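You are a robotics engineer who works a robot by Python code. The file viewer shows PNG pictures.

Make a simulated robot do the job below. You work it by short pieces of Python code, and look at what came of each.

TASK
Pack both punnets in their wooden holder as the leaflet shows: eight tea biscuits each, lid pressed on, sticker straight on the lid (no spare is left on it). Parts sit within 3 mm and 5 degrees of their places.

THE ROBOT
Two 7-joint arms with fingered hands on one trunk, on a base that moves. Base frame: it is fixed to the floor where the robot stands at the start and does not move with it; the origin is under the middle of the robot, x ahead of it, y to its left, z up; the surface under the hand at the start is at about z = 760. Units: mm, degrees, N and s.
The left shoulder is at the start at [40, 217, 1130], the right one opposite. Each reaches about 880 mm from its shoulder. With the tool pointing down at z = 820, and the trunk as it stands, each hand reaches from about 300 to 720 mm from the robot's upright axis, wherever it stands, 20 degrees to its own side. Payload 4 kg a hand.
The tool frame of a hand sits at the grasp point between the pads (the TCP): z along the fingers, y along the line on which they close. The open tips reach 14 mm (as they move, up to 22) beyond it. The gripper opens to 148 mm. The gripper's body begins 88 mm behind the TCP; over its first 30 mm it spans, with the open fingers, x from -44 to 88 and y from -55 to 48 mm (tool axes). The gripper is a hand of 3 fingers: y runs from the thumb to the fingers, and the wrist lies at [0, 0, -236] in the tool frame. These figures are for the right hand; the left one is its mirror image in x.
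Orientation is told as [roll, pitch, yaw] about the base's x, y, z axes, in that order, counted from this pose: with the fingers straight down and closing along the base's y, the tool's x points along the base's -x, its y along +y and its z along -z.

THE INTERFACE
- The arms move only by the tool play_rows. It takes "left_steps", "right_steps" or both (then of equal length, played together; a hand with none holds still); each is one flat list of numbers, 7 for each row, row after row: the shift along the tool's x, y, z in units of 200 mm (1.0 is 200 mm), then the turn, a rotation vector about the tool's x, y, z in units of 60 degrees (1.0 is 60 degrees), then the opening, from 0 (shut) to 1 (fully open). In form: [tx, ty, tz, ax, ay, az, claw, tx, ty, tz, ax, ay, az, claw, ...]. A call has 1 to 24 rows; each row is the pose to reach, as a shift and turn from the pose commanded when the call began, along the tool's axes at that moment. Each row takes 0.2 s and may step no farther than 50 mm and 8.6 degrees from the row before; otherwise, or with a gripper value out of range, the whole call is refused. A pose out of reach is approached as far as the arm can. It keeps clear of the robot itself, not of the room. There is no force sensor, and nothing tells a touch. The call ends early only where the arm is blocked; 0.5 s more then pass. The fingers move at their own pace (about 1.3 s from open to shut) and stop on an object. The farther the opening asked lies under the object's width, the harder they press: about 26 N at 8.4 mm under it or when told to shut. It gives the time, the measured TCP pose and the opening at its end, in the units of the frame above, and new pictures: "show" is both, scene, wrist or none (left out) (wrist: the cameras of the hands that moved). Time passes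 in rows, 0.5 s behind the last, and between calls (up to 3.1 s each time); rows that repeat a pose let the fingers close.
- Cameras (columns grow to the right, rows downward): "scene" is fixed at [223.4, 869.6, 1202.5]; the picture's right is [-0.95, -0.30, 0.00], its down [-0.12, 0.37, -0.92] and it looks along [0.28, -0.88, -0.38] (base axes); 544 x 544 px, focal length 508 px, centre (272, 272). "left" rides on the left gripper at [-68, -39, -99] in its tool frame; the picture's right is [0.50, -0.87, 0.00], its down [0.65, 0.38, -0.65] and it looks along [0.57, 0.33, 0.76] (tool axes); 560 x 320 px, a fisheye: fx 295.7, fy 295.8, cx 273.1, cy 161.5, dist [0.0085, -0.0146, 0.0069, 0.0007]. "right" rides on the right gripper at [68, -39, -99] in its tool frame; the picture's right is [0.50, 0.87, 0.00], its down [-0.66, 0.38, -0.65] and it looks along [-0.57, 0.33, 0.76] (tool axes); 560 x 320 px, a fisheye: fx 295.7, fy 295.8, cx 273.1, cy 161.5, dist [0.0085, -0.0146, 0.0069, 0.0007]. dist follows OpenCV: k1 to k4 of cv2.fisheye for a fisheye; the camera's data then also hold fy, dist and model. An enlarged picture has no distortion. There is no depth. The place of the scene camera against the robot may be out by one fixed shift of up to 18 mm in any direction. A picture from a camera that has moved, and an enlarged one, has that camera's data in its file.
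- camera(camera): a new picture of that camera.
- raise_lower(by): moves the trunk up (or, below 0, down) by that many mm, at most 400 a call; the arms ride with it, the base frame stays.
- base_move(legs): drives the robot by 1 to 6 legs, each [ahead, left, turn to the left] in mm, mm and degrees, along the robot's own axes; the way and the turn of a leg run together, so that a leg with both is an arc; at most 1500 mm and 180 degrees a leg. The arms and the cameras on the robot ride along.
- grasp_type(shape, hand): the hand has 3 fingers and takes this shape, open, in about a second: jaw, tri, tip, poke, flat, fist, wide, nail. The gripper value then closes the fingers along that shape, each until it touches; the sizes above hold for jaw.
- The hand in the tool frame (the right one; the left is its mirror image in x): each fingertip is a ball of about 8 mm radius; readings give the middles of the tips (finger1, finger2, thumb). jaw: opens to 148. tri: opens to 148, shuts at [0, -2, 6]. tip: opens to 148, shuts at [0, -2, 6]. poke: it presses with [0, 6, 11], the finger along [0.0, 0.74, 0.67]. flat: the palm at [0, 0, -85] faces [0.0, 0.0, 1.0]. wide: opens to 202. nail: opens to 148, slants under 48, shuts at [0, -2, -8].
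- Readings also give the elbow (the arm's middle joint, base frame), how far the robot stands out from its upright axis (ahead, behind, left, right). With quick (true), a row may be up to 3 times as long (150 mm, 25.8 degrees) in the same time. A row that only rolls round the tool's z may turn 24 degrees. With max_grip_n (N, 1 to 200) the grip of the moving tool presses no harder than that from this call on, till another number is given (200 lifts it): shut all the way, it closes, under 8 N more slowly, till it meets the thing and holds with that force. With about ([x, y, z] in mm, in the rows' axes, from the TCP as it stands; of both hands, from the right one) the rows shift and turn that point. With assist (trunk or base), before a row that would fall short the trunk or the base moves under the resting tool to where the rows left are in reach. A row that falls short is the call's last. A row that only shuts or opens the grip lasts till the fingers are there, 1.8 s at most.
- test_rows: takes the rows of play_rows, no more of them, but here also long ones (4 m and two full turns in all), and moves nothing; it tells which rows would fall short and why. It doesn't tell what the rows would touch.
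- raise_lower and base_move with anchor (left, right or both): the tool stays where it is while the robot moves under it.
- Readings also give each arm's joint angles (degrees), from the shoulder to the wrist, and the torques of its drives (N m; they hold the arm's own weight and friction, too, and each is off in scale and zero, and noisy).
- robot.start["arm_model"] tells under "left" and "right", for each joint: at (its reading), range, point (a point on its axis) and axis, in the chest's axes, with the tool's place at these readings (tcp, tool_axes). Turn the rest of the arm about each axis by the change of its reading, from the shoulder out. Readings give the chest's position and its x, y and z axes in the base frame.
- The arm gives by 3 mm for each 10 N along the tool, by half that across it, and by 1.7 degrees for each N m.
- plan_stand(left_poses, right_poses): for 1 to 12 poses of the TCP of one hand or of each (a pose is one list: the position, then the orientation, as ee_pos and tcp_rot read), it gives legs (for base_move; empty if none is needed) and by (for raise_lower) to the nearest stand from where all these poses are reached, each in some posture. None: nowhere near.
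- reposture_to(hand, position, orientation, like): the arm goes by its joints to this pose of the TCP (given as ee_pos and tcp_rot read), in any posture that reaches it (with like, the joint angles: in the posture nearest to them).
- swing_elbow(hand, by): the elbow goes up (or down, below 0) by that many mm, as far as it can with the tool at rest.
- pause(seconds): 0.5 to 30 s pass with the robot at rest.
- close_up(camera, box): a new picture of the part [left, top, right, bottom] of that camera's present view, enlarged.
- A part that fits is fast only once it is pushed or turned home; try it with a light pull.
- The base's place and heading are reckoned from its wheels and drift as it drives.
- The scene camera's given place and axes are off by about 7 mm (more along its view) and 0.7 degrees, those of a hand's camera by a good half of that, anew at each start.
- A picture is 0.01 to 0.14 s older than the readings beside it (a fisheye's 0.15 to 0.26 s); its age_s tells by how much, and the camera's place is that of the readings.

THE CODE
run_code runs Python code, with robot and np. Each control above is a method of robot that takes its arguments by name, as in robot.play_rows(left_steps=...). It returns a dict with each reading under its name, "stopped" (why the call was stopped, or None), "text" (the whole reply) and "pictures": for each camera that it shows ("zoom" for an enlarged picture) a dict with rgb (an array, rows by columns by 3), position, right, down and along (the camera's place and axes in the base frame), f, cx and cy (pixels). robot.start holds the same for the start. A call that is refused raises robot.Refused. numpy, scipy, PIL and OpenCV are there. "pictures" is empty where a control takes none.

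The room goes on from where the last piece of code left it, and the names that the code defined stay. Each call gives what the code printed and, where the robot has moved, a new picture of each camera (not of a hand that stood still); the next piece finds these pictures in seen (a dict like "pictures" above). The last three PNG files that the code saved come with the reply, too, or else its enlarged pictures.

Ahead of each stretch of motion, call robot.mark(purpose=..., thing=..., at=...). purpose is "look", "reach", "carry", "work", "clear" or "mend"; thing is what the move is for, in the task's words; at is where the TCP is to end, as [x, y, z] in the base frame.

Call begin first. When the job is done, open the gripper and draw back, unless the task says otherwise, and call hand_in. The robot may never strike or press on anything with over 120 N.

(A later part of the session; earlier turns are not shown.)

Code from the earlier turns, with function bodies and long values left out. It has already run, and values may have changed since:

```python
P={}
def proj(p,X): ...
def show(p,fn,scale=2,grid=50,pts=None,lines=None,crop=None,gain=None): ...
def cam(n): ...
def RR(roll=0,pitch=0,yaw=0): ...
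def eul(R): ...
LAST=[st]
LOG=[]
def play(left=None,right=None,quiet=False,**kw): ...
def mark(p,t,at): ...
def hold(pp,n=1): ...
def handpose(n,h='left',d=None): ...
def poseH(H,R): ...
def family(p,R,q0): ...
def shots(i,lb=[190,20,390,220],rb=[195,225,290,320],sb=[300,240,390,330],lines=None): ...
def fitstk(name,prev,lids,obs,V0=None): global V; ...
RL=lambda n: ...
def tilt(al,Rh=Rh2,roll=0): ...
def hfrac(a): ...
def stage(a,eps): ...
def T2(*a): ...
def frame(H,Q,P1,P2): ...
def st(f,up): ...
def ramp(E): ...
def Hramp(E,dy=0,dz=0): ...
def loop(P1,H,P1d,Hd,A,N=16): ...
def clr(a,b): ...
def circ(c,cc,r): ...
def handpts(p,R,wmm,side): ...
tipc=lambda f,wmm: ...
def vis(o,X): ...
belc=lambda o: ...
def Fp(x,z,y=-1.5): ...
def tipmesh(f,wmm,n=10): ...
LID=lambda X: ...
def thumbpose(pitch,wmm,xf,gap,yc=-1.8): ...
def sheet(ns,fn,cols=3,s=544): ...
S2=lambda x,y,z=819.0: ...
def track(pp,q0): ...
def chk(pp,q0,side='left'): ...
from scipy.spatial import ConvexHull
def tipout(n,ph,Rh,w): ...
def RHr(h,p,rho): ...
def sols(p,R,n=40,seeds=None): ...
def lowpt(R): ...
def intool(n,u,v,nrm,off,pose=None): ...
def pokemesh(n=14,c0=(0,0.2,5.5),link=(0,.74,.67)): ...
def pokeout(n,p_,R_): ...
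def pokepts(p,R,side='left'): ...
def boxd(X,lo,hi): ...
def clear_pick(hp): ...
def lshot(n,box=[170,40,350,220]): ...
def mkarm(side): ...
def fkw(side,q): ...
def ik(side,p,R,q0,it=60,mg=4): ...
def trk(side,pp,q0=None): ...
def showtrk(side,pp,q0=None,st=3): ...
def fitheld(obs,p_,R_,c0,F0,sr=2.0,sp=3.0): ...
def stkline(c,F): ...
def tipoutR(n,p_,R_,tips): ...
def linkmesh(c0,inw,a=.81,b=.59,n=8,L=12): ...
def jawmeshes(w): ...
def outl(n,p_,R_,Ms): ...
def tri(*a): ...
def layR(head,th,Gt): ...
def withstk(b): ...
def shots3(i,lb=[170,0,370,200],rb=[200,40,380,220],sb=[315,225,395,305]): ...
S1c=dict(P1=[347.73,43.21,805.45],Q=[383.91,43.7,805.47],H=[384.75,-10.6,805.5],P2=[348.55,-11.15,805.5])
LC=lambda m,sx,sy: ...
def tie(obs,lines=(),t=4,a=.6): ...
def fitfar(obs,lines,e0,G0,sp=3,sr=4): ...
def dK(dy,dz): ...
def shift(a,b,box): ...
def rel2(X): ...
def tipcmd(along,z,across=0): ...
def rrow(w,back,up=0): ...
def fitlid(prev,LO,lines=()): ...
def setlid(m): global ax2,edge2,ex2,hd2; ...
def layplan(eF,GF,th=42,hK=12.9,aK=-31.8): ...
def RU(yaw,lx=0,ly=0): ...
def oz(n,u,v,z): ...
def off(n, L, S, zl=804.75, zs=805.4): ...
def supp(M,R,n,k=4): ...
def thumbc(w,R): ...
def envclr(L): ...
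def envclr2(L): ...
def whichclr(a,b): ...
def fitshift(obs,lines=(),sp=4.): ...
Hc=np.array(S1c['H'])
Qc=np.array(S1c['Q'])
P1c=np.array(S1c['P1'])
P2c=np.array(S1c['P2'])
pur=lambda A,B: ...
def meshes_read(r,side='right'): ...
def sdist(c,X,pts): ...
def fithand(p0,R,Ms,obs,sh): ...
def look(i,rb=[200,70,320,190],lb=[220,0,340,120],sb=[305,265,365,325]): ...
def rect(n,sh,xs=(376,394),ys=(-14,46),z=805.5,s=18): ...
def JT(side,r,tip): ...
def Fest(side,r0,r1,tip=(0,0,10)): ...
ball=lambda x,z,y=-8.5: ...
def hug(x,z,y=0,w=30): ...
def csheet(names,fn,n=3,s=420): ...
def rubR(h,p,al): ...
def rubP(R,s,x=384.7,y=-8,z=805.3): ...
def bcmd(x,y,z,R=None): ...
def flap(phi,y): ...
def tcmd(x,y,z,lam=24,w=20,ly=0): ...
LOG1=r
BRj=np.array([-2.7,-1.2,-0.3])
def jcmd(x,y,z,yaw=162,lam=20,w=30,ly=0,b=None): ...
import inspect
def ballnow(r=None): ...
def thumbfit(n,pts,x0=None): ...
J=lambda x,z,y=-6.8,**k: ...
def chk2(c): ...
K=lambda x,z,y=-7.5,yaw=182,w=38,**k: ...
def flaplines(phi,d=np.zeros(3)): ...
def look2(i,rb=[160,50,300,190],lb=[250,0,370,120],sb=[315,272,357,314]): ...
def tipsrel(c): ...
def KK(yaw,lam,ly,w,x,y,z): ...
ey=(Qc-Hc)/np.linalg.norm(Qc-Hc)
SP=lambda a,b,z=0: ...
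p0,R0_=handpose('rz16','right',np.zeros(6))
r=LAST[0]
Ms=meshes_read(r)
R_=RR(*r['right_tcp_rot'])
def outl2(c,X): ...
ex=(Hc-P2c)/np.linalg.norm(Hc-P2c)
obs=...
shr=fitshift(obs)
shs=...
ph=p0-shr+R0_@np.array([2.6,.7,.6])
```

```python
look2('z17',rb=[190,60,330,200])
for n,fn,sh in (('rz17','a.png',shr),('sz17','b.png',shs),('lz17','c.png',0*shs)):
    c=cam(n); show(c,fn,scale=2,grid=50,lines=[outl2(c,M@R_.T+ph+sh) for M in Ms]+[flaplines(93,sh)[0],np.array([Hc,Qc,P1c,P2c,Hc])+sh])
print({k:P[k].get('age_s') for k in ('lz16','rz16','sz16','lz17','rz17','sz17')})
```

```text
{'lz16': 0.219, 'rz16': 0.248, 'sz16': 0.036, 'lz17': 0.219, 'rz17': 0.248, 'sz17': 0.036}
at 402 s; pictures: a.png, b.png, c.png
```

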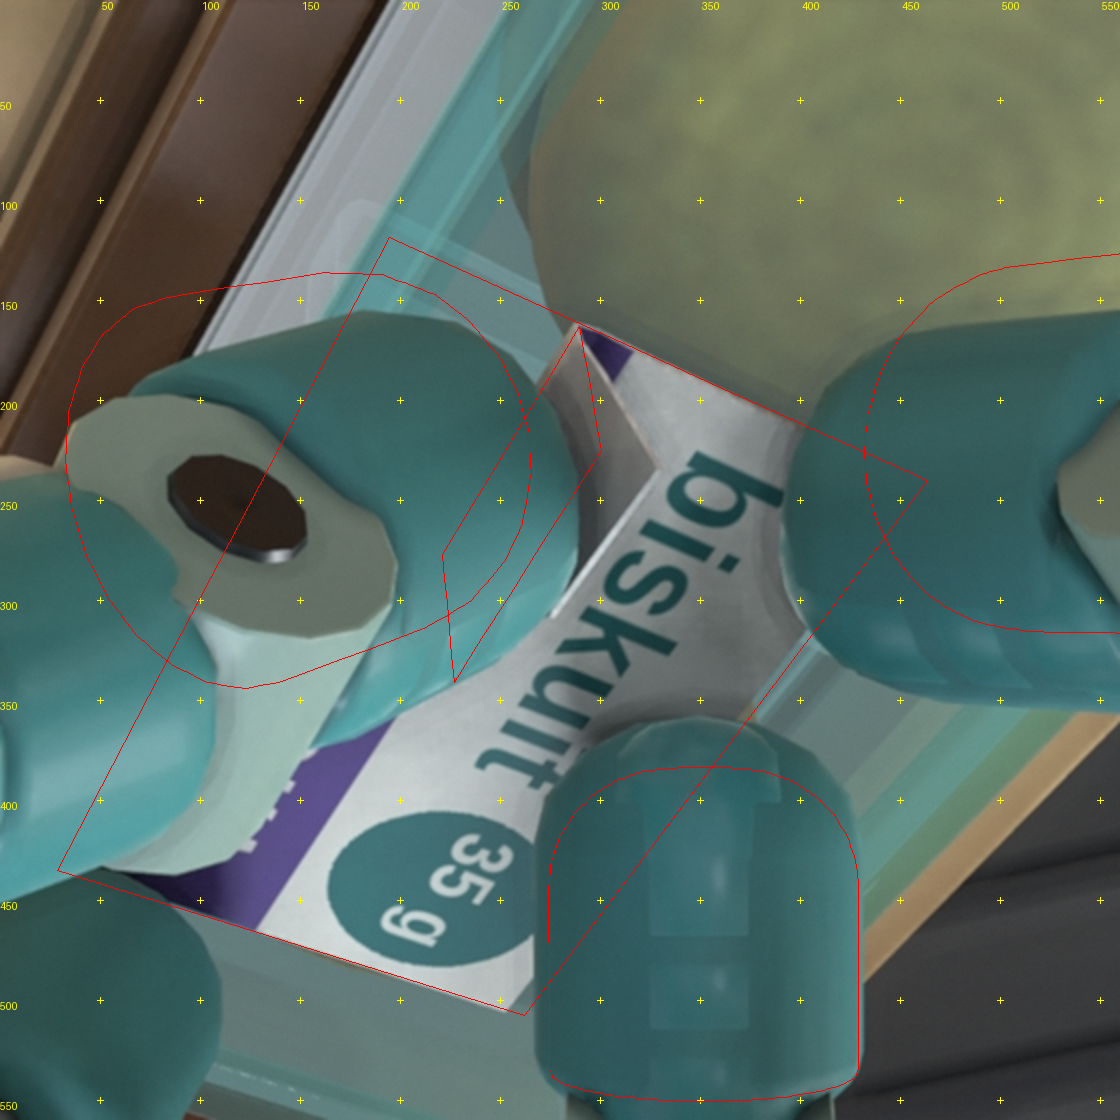

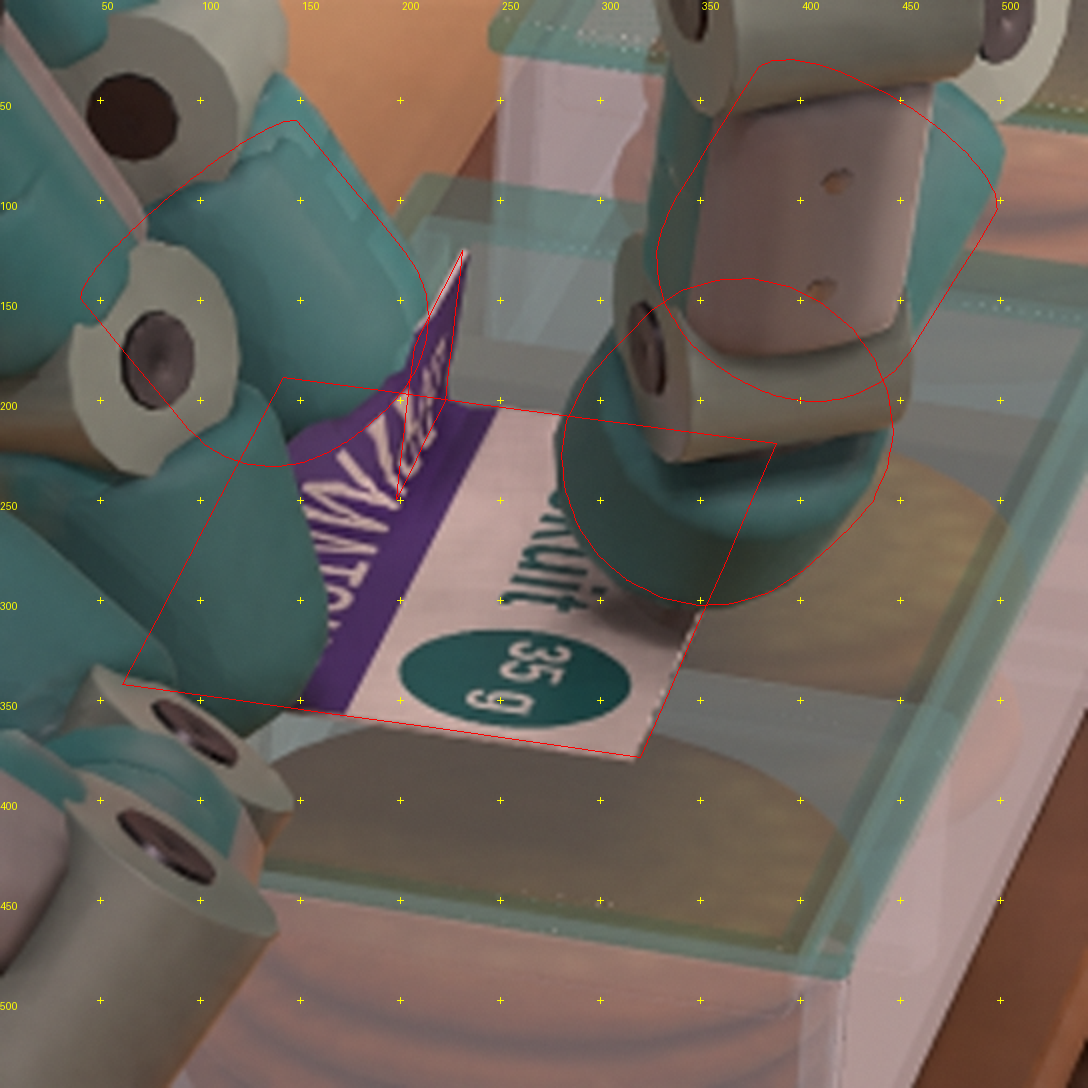

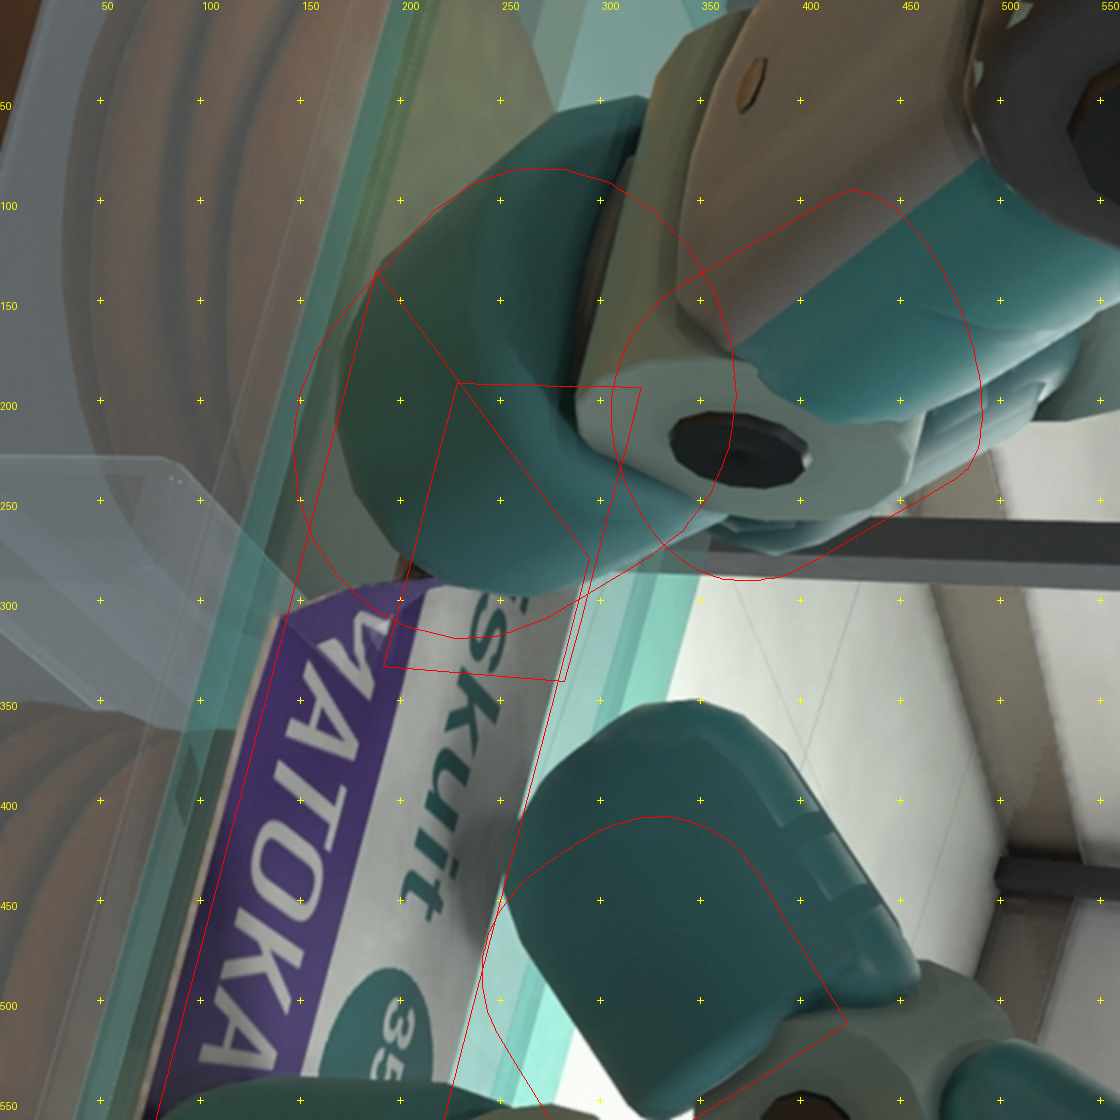

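```python
for r,c in LOG:
    for h in ('left','right'):
        if h+'_shape' in r and r[h+'_shape']=='jaw' and r[h+'_width']<16 and r['t']>150:
            key=(h,r[h+'_width'],str(r[h+'_fingertips']))
            if key!=globals().get('_k'+h): print(r['t'],h,r[h+'_width'],'ask',round(c[h][2]*148,1),r[h+'_fingertips'],r[h+'_tcp_rot'])
            globals()['_k'+h]=key
```

```text
174.6 left 6.1 ask 3.5 [[-7.7, 4.6, 4.9], [8.5, 5.2, 4.5], [-0.8, -7.1, 5.0]] [89.6, -60.2, 175.1]
176.2 left 3.4 ask 3.5 [[-8.7, 5.1, 6.2], [8.4, 3.0, 4.5], [0.3, -9.4, 6.2]] [89.6, -60.2, 175.1]
178.4 left 10.1 ask 1.5 [[-7.2, 5.1, 4.4], [6.9, 2.6, 3.0], [0.1, -9.1, 4.6]] [89.5, -60.2, 175.2]
179.9 left 9.6 ask 1.5 [[-8.5, 4.6, 3.9], [5.1, 2.5, 3.1], [0.1, -9.1, 4.6]] [53.5, -54.4, -154.3]
181.2 left 7.0 ask 1.5 [[-8.5, 4.6, 3.9], [7.3, 2.0, 3.7], [0.3, -8.8, 5.3]] [34.0, -44.2, -139.5]
182.3 left 4.1 ask 1.5 [[-6.4, 3.7, 5.0], [6.0, 2.0, 4.4], [0.2, -8.0, 5.2]] [23.7, -35.3, -133.0]
186.7 left 4.2 ask 1.5 [[-5.6, 2.8, 3.9], [7.0, 1.3, 3.6], [0.7, -7.6, 4.2]] [7.3, -12.5, -126.2]
189.8 left 15.7 ask 22.0 [[-11.0, 7.1, 5.1], [10.9, 7.0, 4.4], [0.5, -15.5, 5.8]] [7.4, -12.8, -126.0]
236.7 right 8.3 ask 10.0 [[10.2, 6.3, 5.7], [-11.4, 5.9, 5.9], [0.5, -12.5, 6.0]] [14.1, -23.2, -25.1]
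253.1 right 9.7 ask 10.0 [[10.2, 6.3, 5.7], [-11.4, 5.9, 5.9], [-0.5, -11.8, 6.1]] [16.3, -25.4, -17.9]
255.1 right 10.4 ask 10.0 [[11.3, 6.6, 5.8], [-11.4, 5.9, 5.9], [0.5, -12.7, 6.2]] [16.1, -25.4, -17.9]
260.2 left 13.0 ask 13.5 [[-12.1, 7.1, 6.2], [13.5, 7.2, 6.2], [0.0, -15.0, 5.5]] [4.4, -2.8, 120.0]
260.2 right 9.4 ask 10.0 [[10.3, 5.5, 6.5], [-11.4, 5.9, 5.9], [0.5, -12.7, 6.2]] [18.5, -28.8, -9.0]
264.4 left 11.1 ask 13.5 [[-13.4, 9.0, 6.2], [11.8, 8.0, 5.6], [-0.5, -15.1, 7.1]] [-0.3, 0.1, 120.4]
274.8 left 0.0 ask 0.0 [[-5.5, 1.8, 5.8], [6.4, 3.1, 4.6], [-0.4, -3.9, 3.8]] [-2.5, -83.8, -89.5]
276.3 left 0.0 ask 0.0 [[-5.2, 2.7, 4.7], [6.7, 1.1, 6.4], [-0.4, -3.9, 3.8]] [-3.2, -83.7, -89.0]
277.5 left 0.0 ask 0.0 [[-4.8, 1.8, 4.8], [5.6, 3.2, 4.6], [-0.4, -3.9, 3.8]] [-2.3, -83.8, -89.8]
279.1 left 0.0 ask 0.0 [[-4.0, 2.9, 5.2], [5.6, 3.2, 4.6], [-0.4, -3.9, 3.8]] [-2.7, -83.8, -89.3]
302.8 right 8.2 ask 2.5 [[6.4, 4.3, 2.8], [-4.7, 3.5, 2.8], [0.1, -7.3, 3.7]] [-90.0, 0.3, 161.8]
304.2 right 8.3 ask 2.5 [[6.4, 4.3, 2.8], [-4.7, 3.5, 2.8], [0.1, -7.3, 3.7]] [-90.0, 0.3, 161.8]
310.1 right 8.2 ask 2.5 [[6.4, 4.3, 2.8], [-4.7, 3.5, 2.8], [0.1, -7.3, 3.7]] [46.8, -3.3, 1.3]
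318.4 right 15.1 ask 17.0 [[9.0, 4.9, 2.5], [-8.1, 5.6, 2.5], [0.2, -9.7, 2.8]] [46.8, -3.4, 1.4]
321.5 right 8.7 ask 2.5 [[5.6, 3.9, 2.7], [-6.7, 2.4, 3.3], [-0.3, -7.9, 3.3]] [46.8, -3.3, 1.5]
342.1 right 0.0 ask 0.2 [[5.3, 2.9, 6.4], [-4.2, 3.3, 6.6], [-0.1, -4.9, 5.0]] [24.1, -0.2, 90.1]
at 402 s; pictures: none, as the robot has not moved
```

```python
G=lambda x,y,z,w,lam=5.5,yaw=90.6,ly=0: jcmd(x,y,z,yaw=yaw,lam=lam,w=w,ly=ly,b=BRj)
pp=hold([G(-3.2,-1.8,11.3,20),G(-2.4,-1.8,11.1,16),G(-1.8,-1.8,11,12)],2)
mark('mend','sticker on lid 1',pp[-1][0])
r=play(right=pp); REFP=r
print(ballnow(),Fest('right',LOG1,r,tip=(0,-14,6)))
def handcheck(i,obs_r,phi=80):
    global ph,shr
    r=LAST[0]; shr=fitshift([('r'+i,*o) for o in obs_r]); p0,R0_=handpose('r'+i,'right',np.zeros(6)); Ms=meshes_read(r); R_=RR(*r['right_tcp_rot'])
    ph=p0-shr+R0_@np.array([2.6,.7,.6]); print('hand est',ph,'tips',[(ph+R_@np.array(t)-[384.4,0,804.6]).round(1) for t in r['right_fingertips']])
    for n,fn,sh in (('r'+i,'a.png',shr),('s'+i,'b.png',shs),('l'+i,'c.png',0*shs)):
        c=cam(n); show(c,fn,scale=2,grid=50,lines=[outl2(c,M@R_.T+ph+sh) for M in Ms]+[flaplines(phi,sh)[0],np.array([Hc,Qc,P1c,P2c,Hc])+sh])
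look2('z18',rb=[190,60,330,200])
```

```text
right t 403.4 pos [371.6, -2.9, 825.5] err [-0.34 -2.15  2.29] rot [5.8, 0.2, 90.4] w 14.5 tips [[5.7, 3.6, 0.9], [-4.6, 3.6, 2.0], [0.6, -4.9, 0.5]] q [96.4, -1.5, -112.4, 92.6, -104.1, 84.4, 20.9] elb [191.5, -175.3, 1160.7]
[-8.  -3.5 19.9] (array([-2.3, -0.8,  1.5]), array([-0.77,  0.55,  0.77,  0.89, -0.39, -0.51, -0.06]), array([-0.2 , -0.47,  0.33, -0.39, -0.26, -0.52, -0.01]))
at 403 s; pictures: scene, right, a.png, b.png, c.png
```

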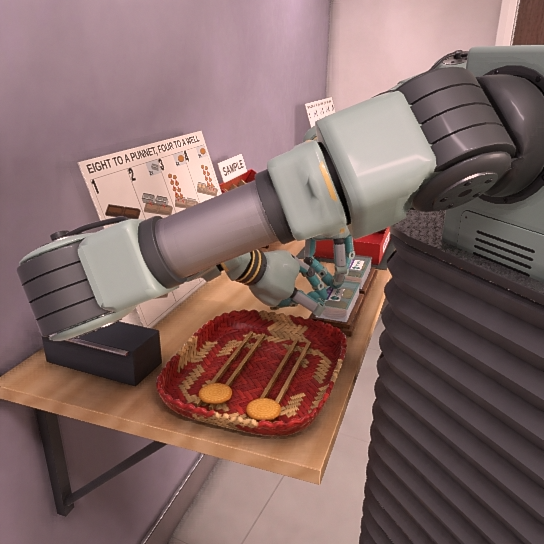

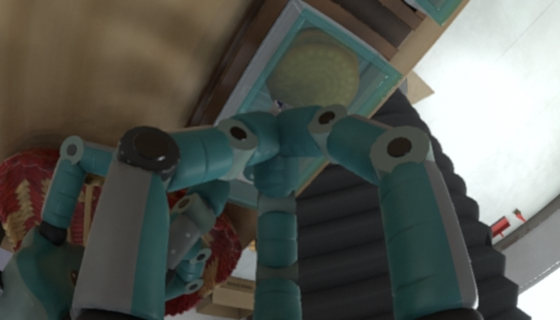

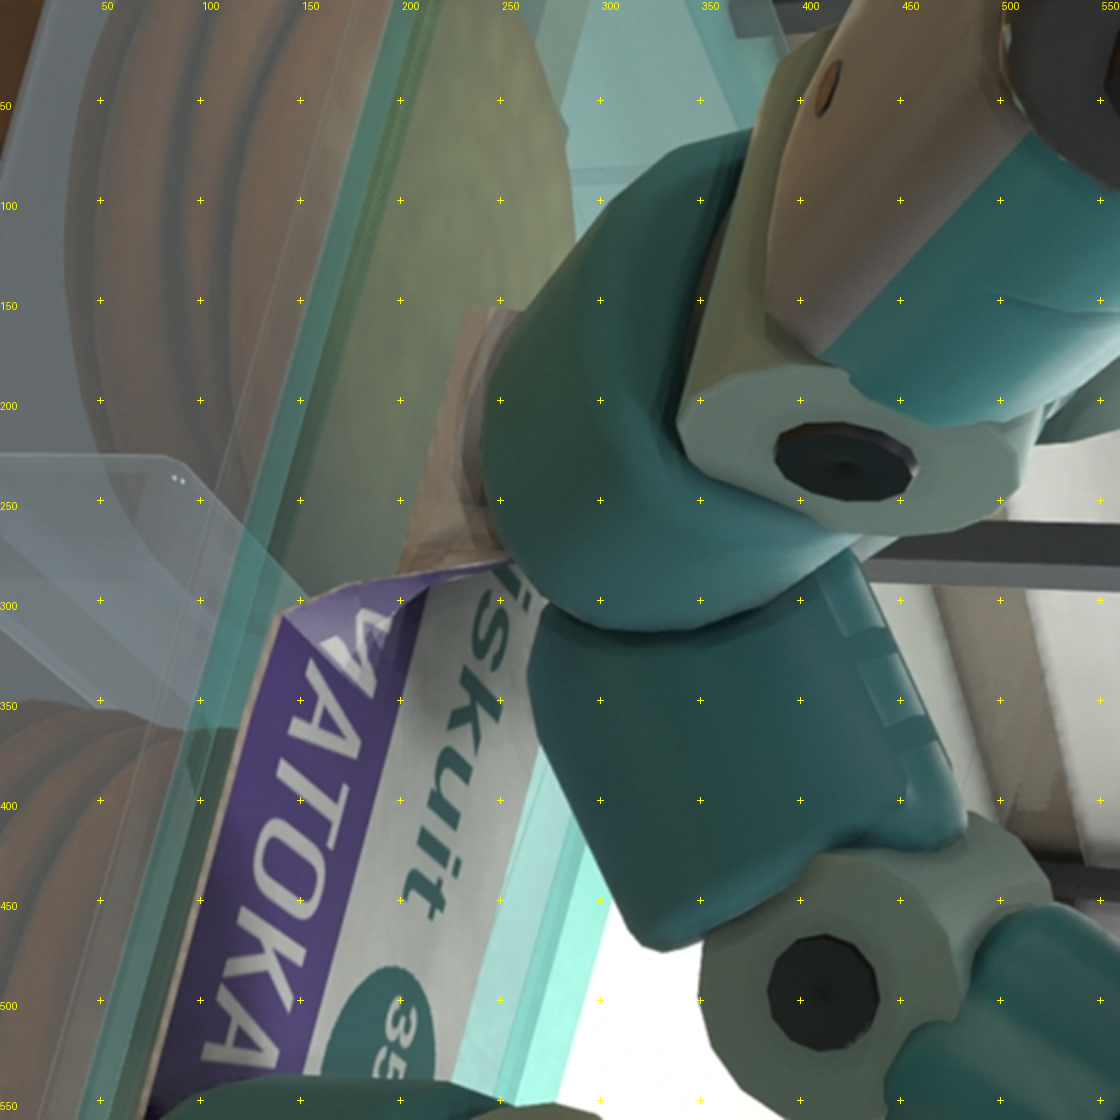

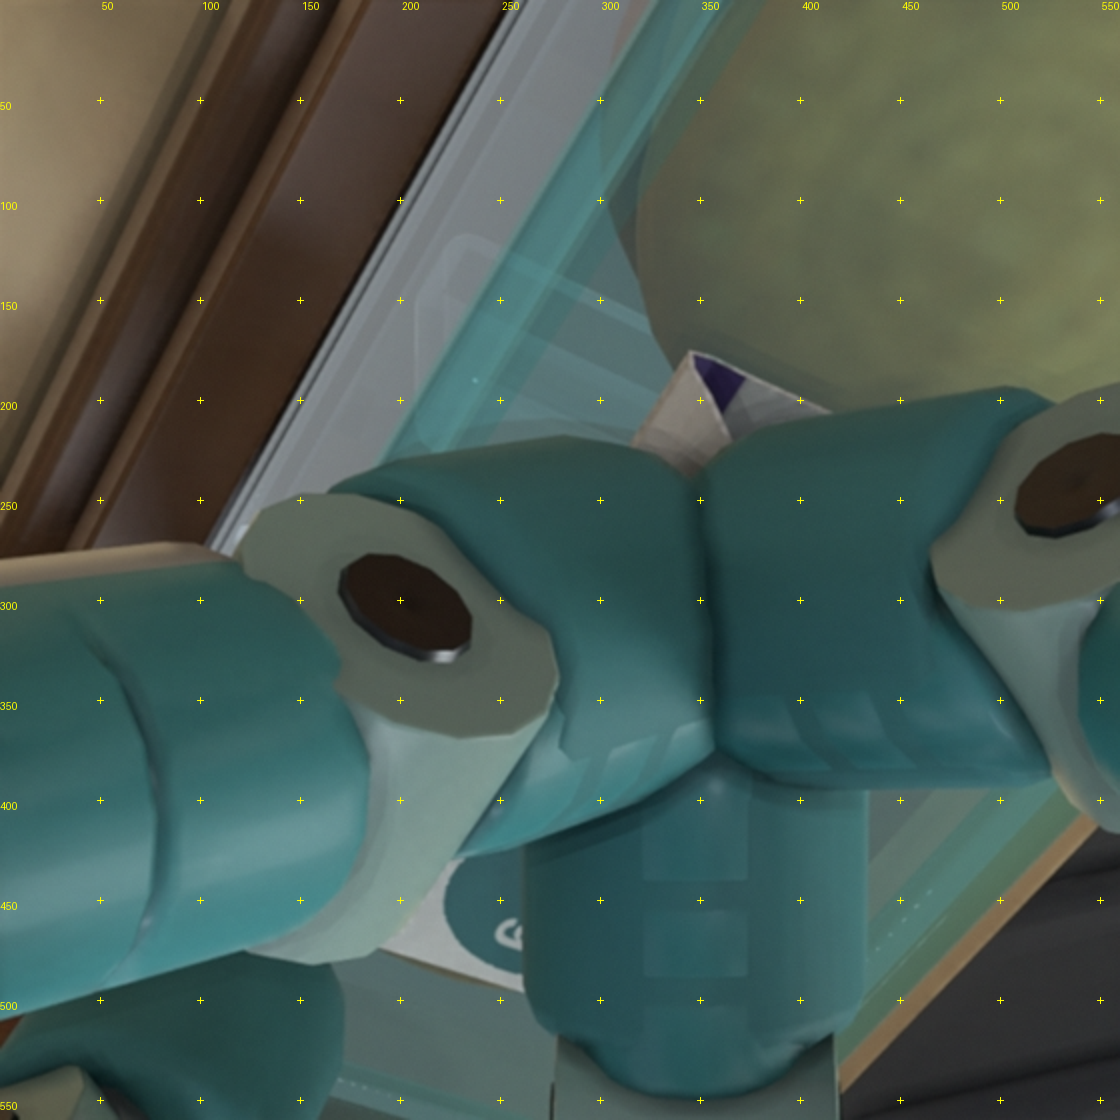

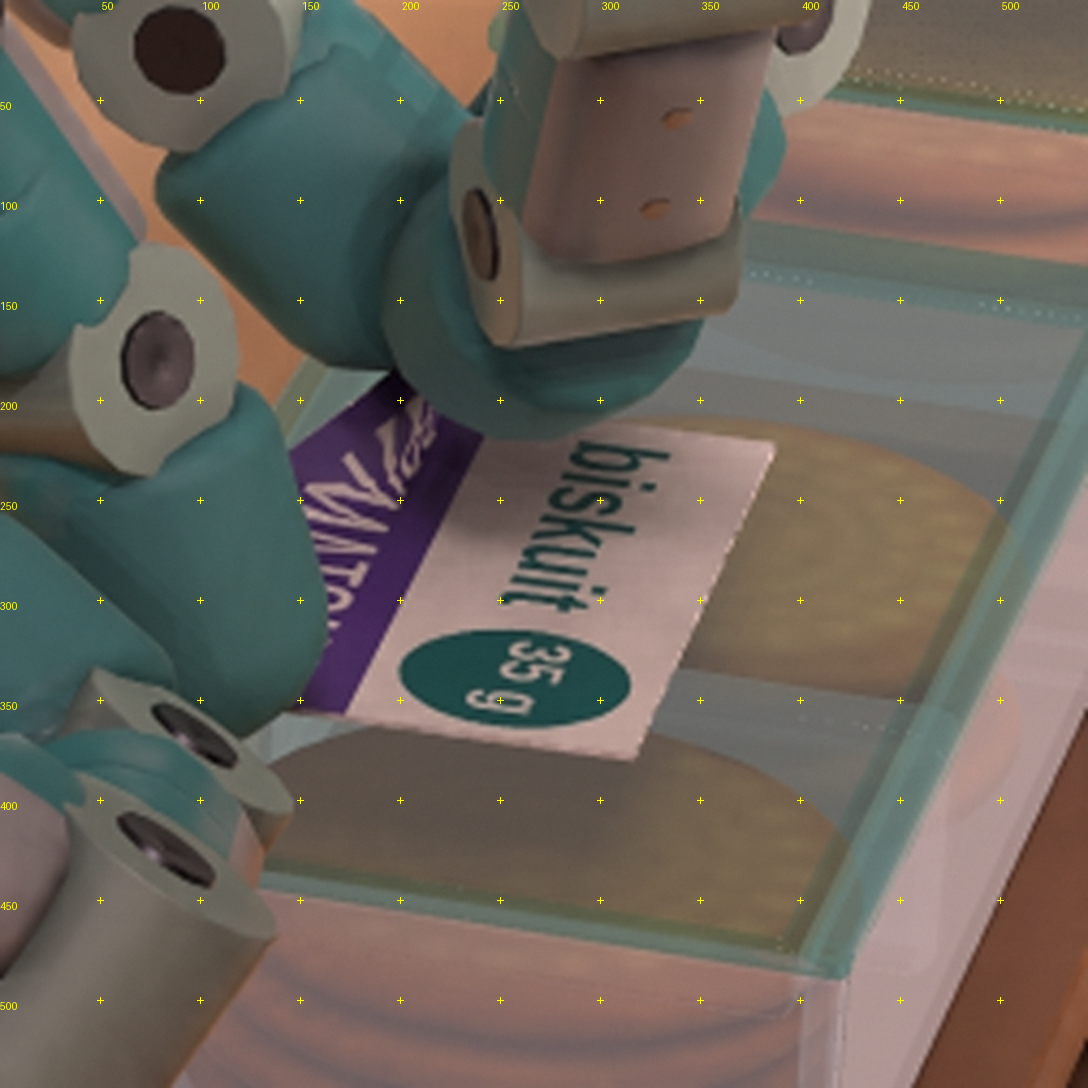

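```python
pp=hold([G(-3.5,-1.8,11,16),G(-5.8,-1.8,11,16)],3)
mark('mend','sticker on lid 1',pp[-1][0])
r=play(right=pp,max_grip_n=1)
print(ballnow(),Fest('right',LOG1,r,tip=(0,-14,6)))
look2('z19',rb=[190,60,330,200])
```

```text
right t 405.1 pos [366.3, -2.3, 823.3] err [ 0.35 -1.53 -0.11] rot [5.6, 0.1, 90.4] w 16.6 tips [[14.0, 8.0, 5.6], [-13.8, 8.5, 6.4], [-0.2, -23.8, 9.5]] q [96.4, -0.9, -112.5, 94.1, -104.7, 83.9, 22.1] elb [195.7, -179.9, 1160.8]
[ 4.7 -2.   6.9] (array([ 1.3, -0.5, -3. ]), array([0.25, 1.1 , 1.18, 2.49, 0.1 , 0.23, 0.02]), array([ 0.74, -0.06,  0.68,  0.37,  0.3 ,  0.23, -0.01]))
at 405 s; pictures: scene, right, a.png, b.png, c.png
```

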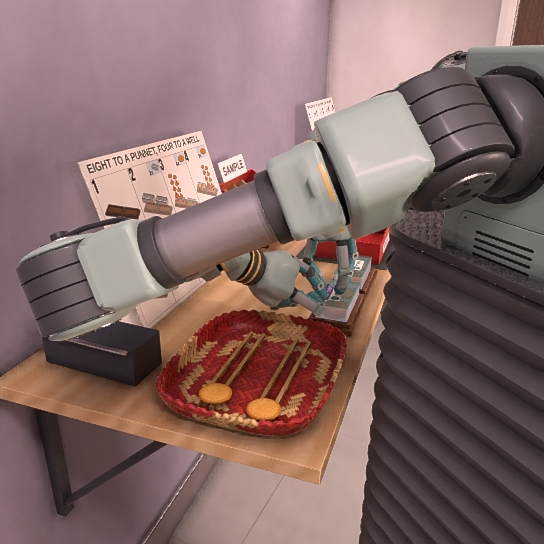

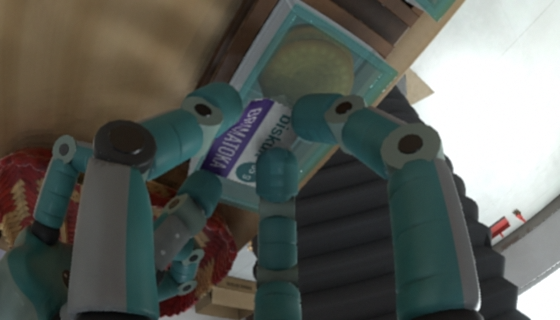

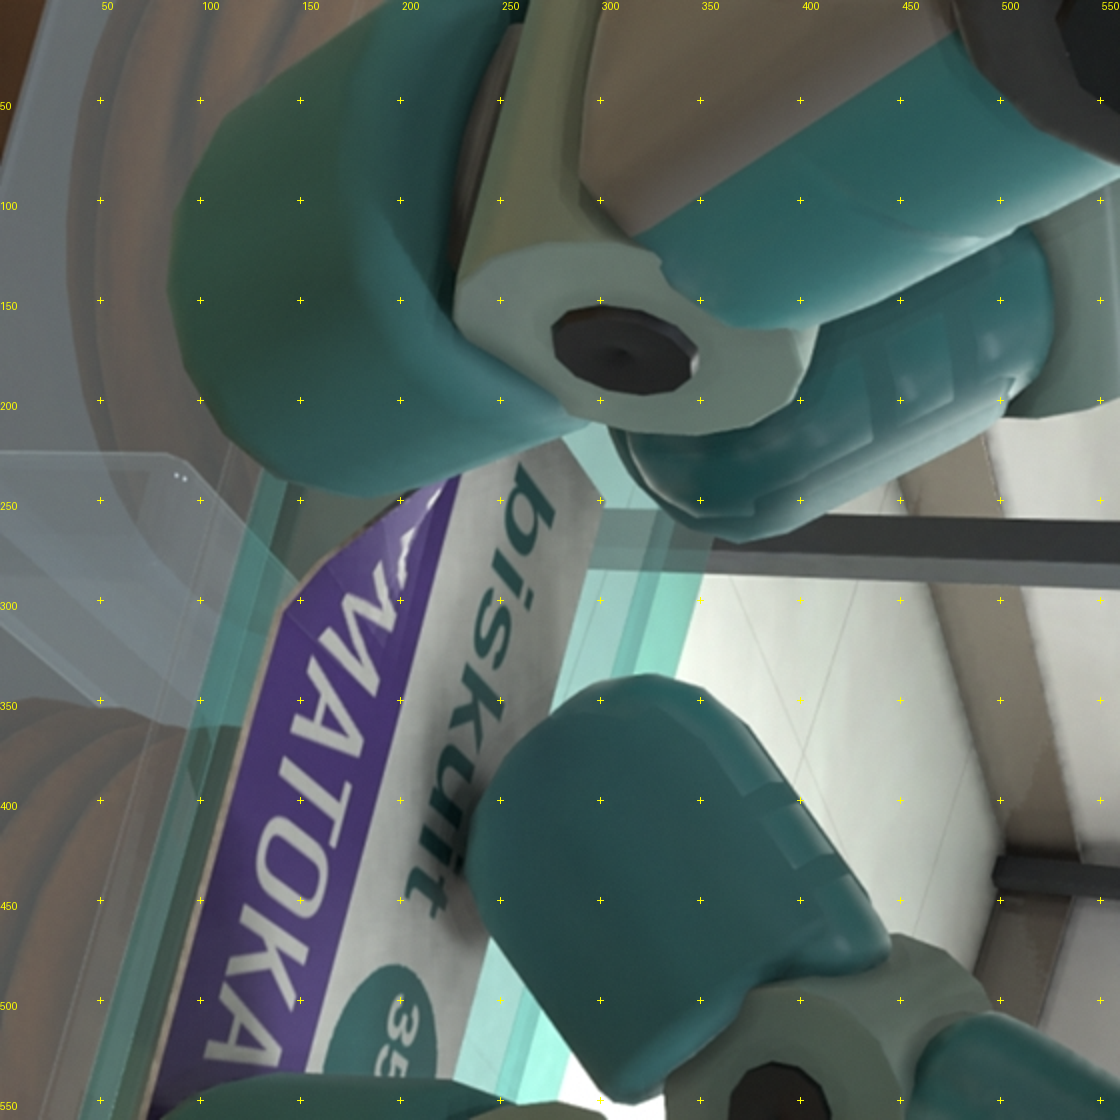

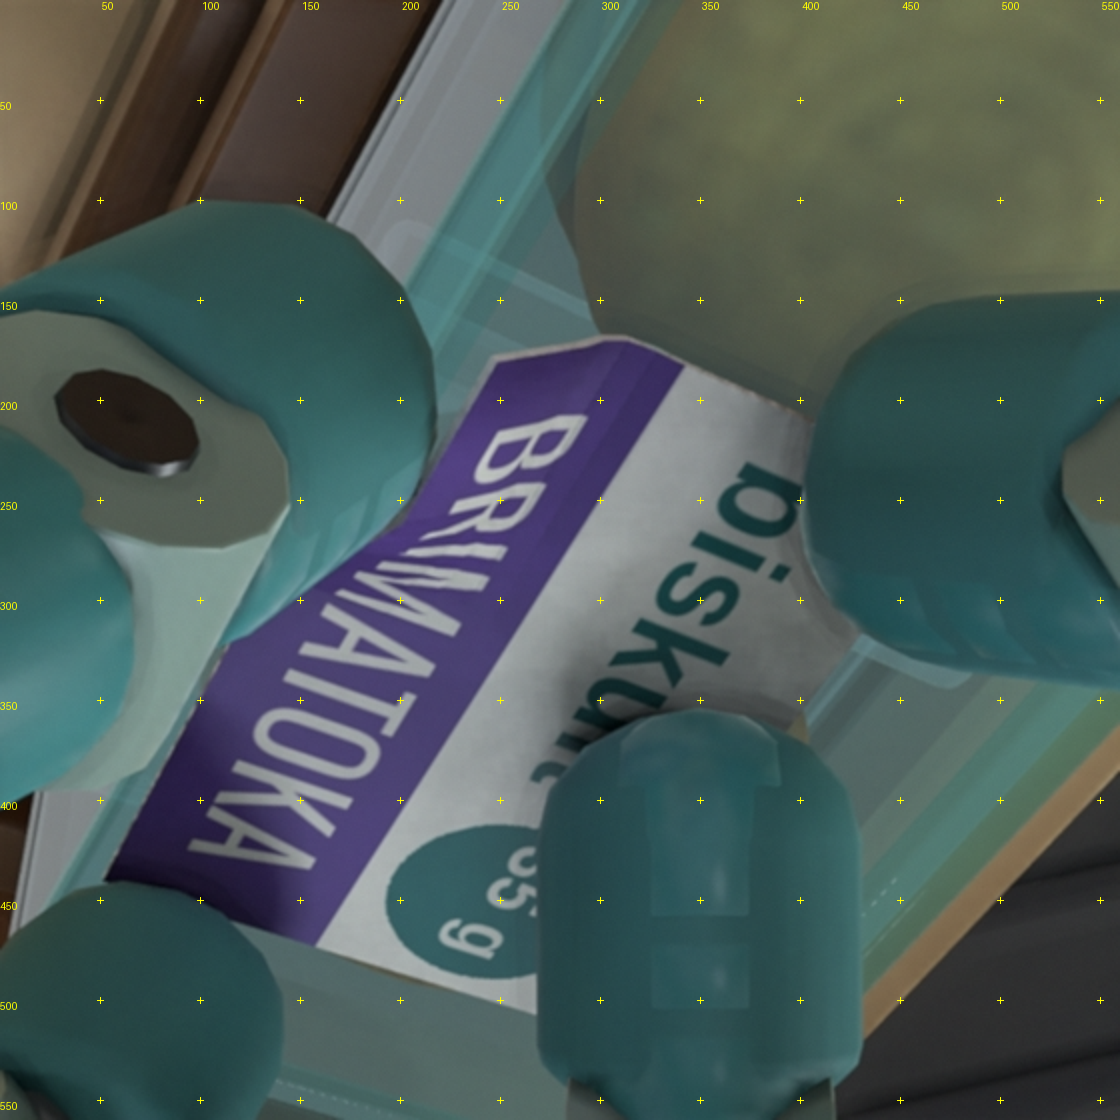

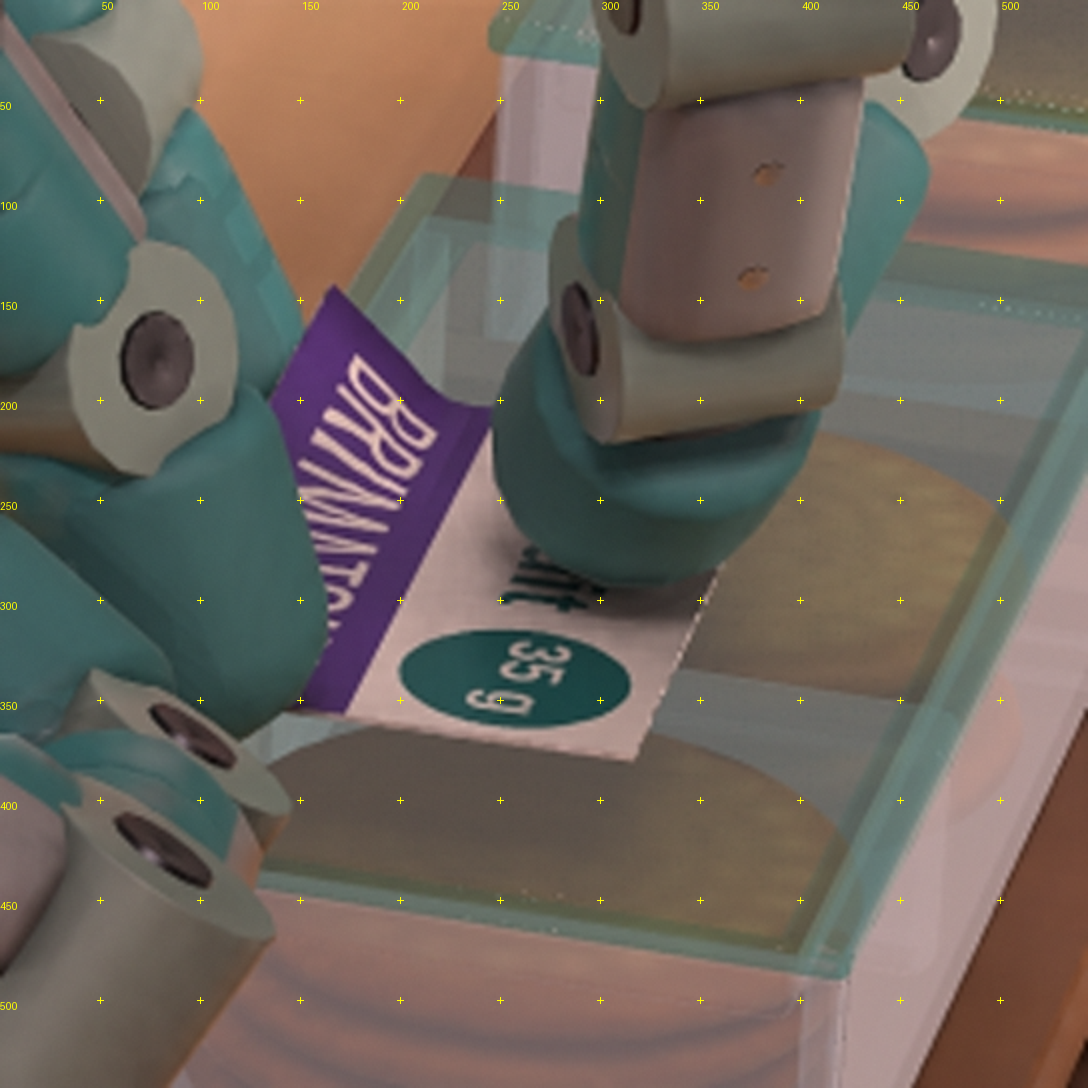

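```python
pp=[G(-5.8,-1.8,13,16),G(-5.8,-1.8,14.2,16),G(-5.8,-1.8,14.2,16),G(-5.6,-1.8,13.5,16),G(-5.2,-1.8,12.5,16),G(-5,-1.8,12,16)]
mark('mend','sticker on lid 1',pp[-1][0])
r=play(right=pp,max_grip_n=4)
print(ballnow(),Fest('right',LOG1,r,tip=(0,-14,6)))
look2('z20',rb=[190,60,330,200])
```

```text
right t 406.8 pos [366.6, -4.0, 823.7] err [-0.15 -3.23 -0.71] rot [5.7, 0.2, 90.4] w 16.4 tips [[14.0, 8.0, 5.6], [-13.8, 8.5, 6.4], [0.4, -15.7, 6.1]] q [96.4, -0.9, -112.6, 94.0, -104.6, 84.0, 22.0] elb [195.7, -179.9, 1160.8]
[-2.8 -4.3 11.5] (array([-0.4, -0.7, -3.2]), array([ 0.2 ,  0.58,  1.77,  1.23, -0.11, -0.05, -0.08]), array([ 1.15, -0.18,  1.14, -0.05,  0.06, -0.09, -0.01]))
at 407 s; pictures: scene, a.png, b.png, c.png
```

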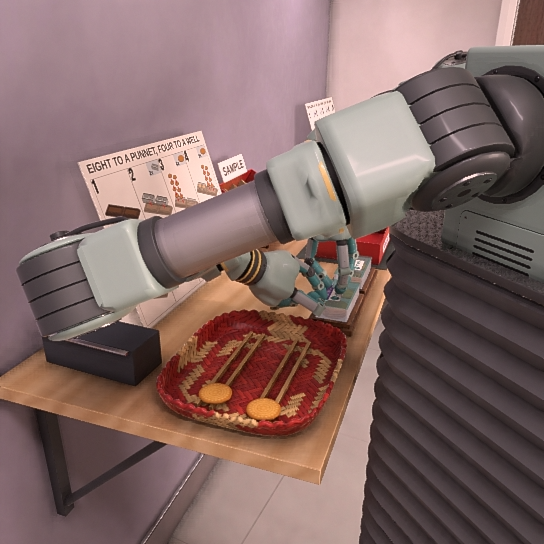

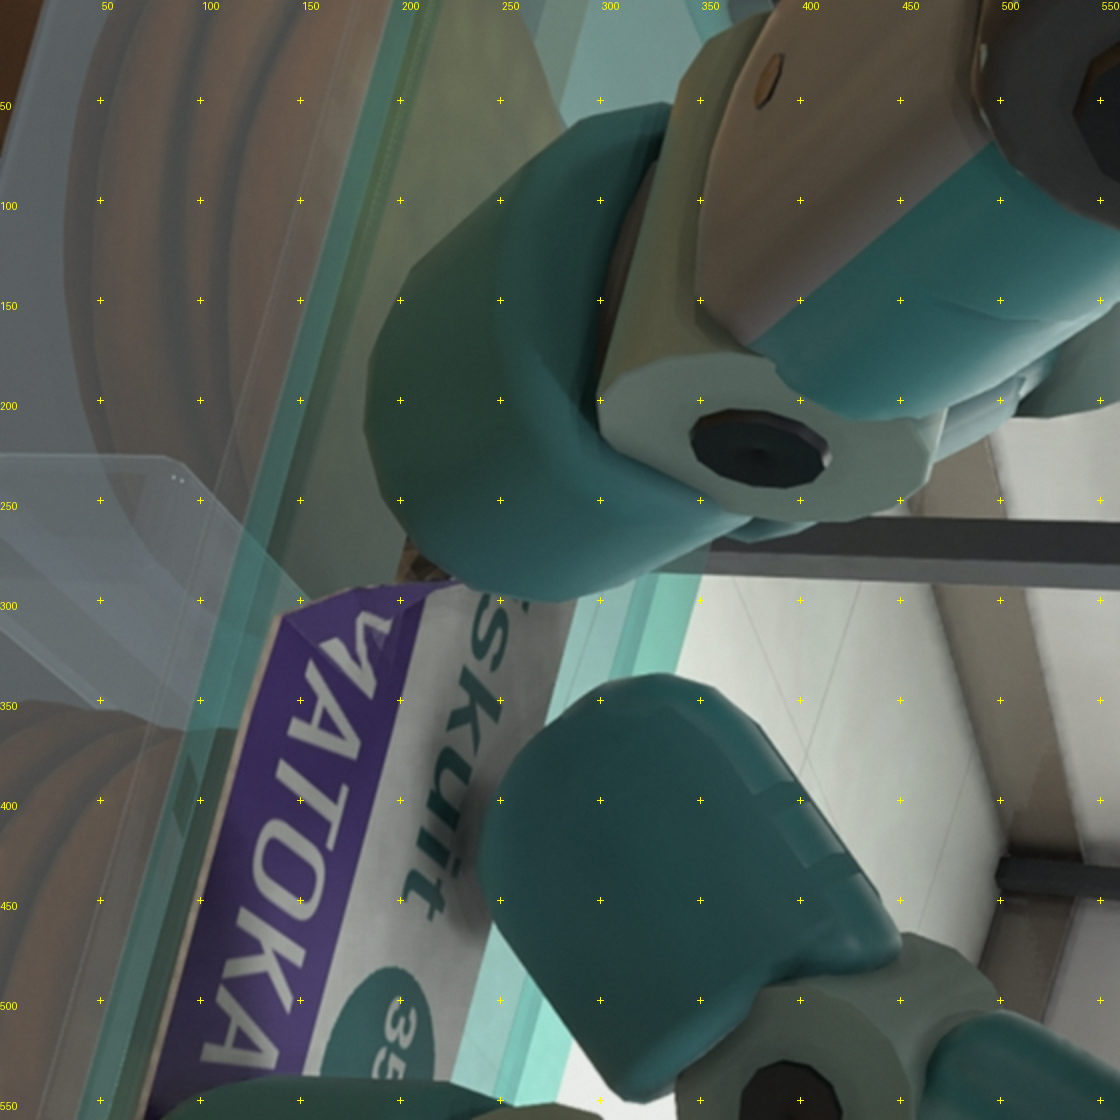

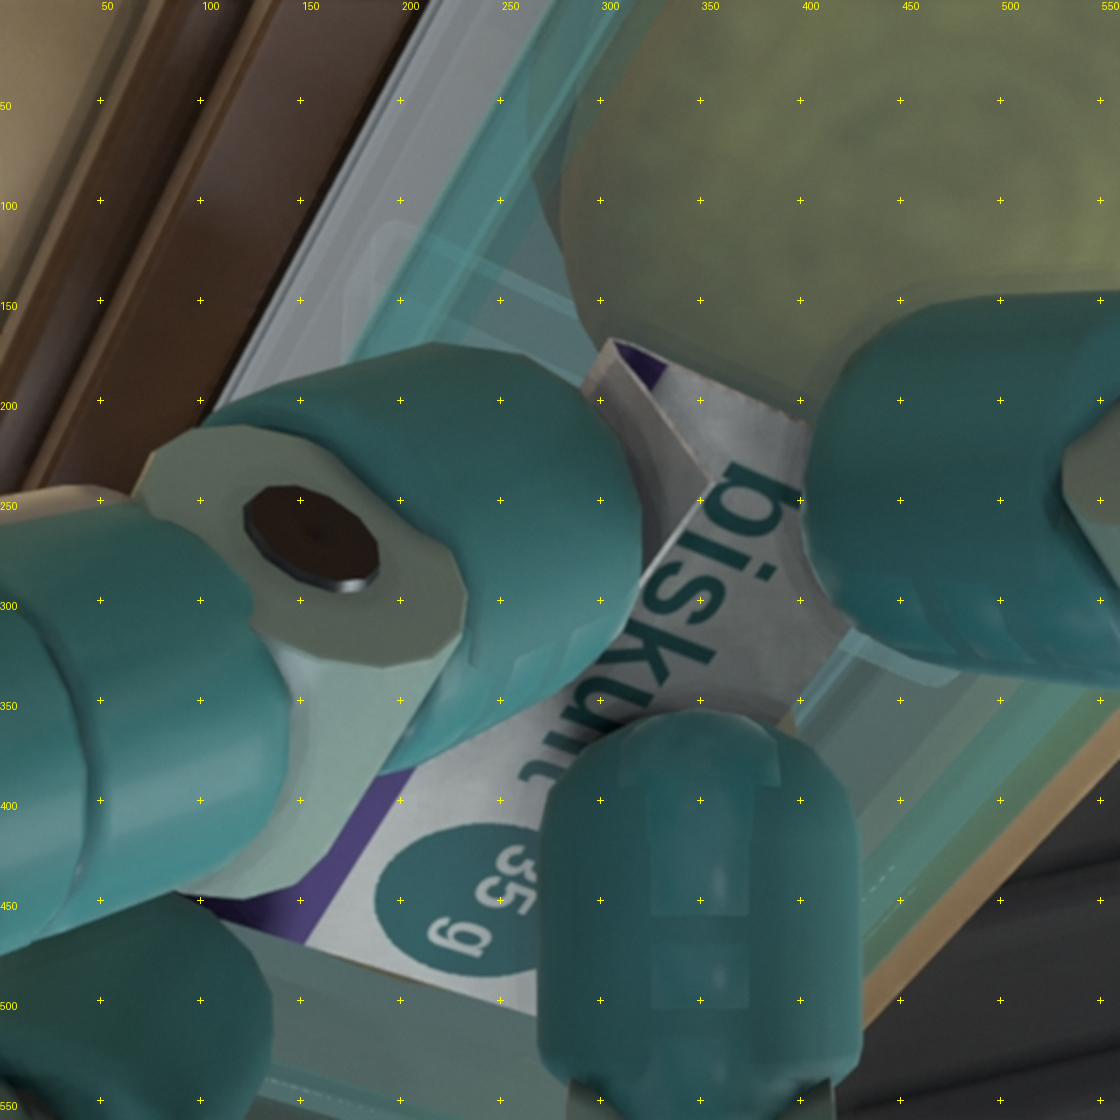

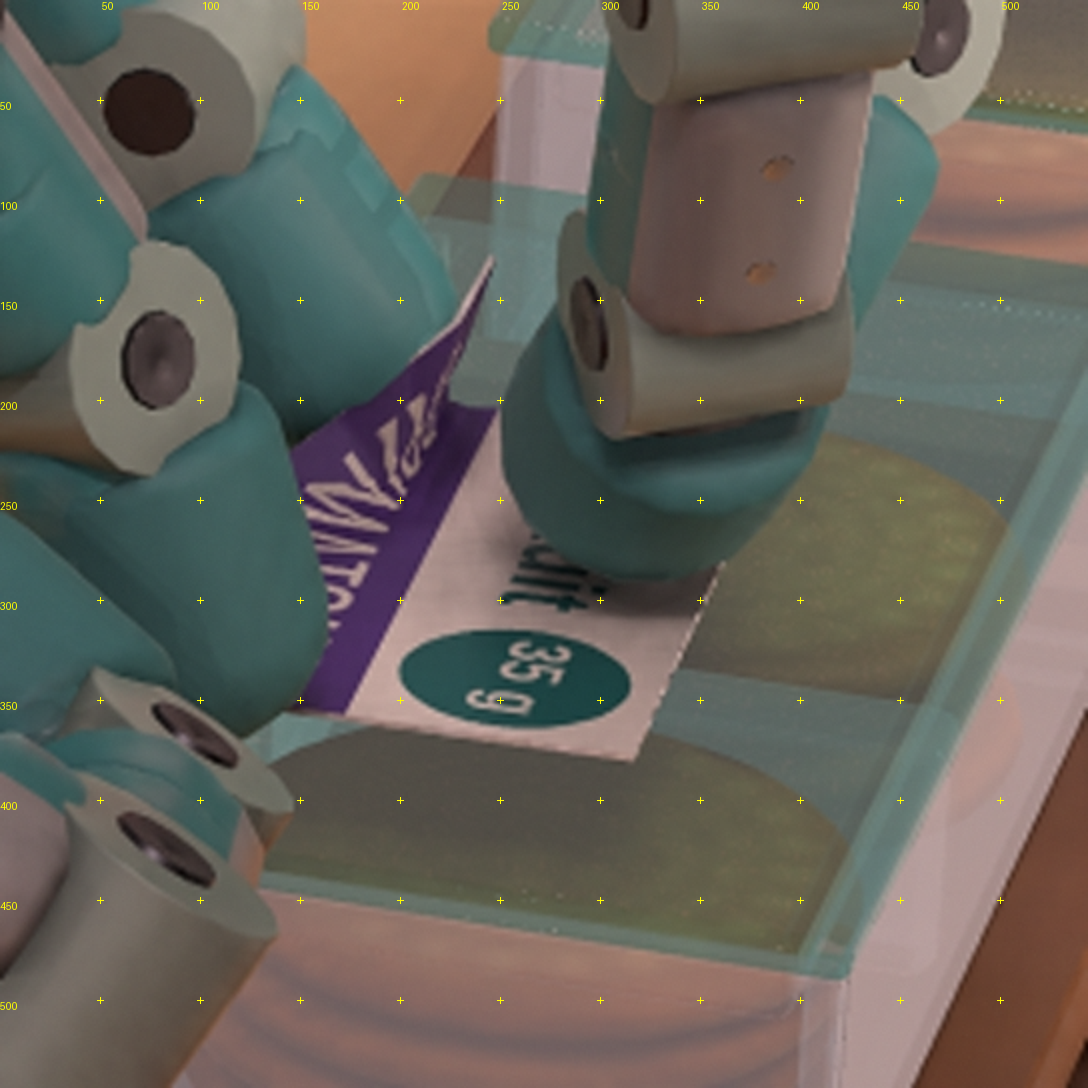

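```python
pp=hold([G(-4.2,-1.6,11.8,12),G(-3.4,-1.5,11.5,8)],2)
mark('mend','sticker on lid 1',pp[-1][0])
r=play(right=pp,max_grip_n=4)
print(ballnow(),Fest('right',LOG1,r,tip=(0,-12,6)))
look2('z21',rb=[210,70,330,190])
```

```text
right t 407.8 pos [370.3, -3.5, 822.2] err [-2.03 -3.07 -1.32] rot [5.7, 0.2, 90.4] w 13.4 tips [[7.5, 3.9, 2.8], [-8.2, 3.5, 3.0], [-0.3, -12.0, 4.1]] q [96.2, -1.4, -112.6, 92.8, -104.4, 84.2, 21.3] elb [195.8, -175.6, 1159.6]
[-2.6 -3.1 12.3] (array([-0.6, -1.3, -4.1]), array([ 0.24,  0.45,  2.38,  1.55, -0.06, -0.12, -0.04]), array([ 1.4 , -0.44,  1.6 ,  0.01,  0.13, -0.17, -0.01]))
at 408 s; pictures: scene, right, a.png, b.png, c.png
```

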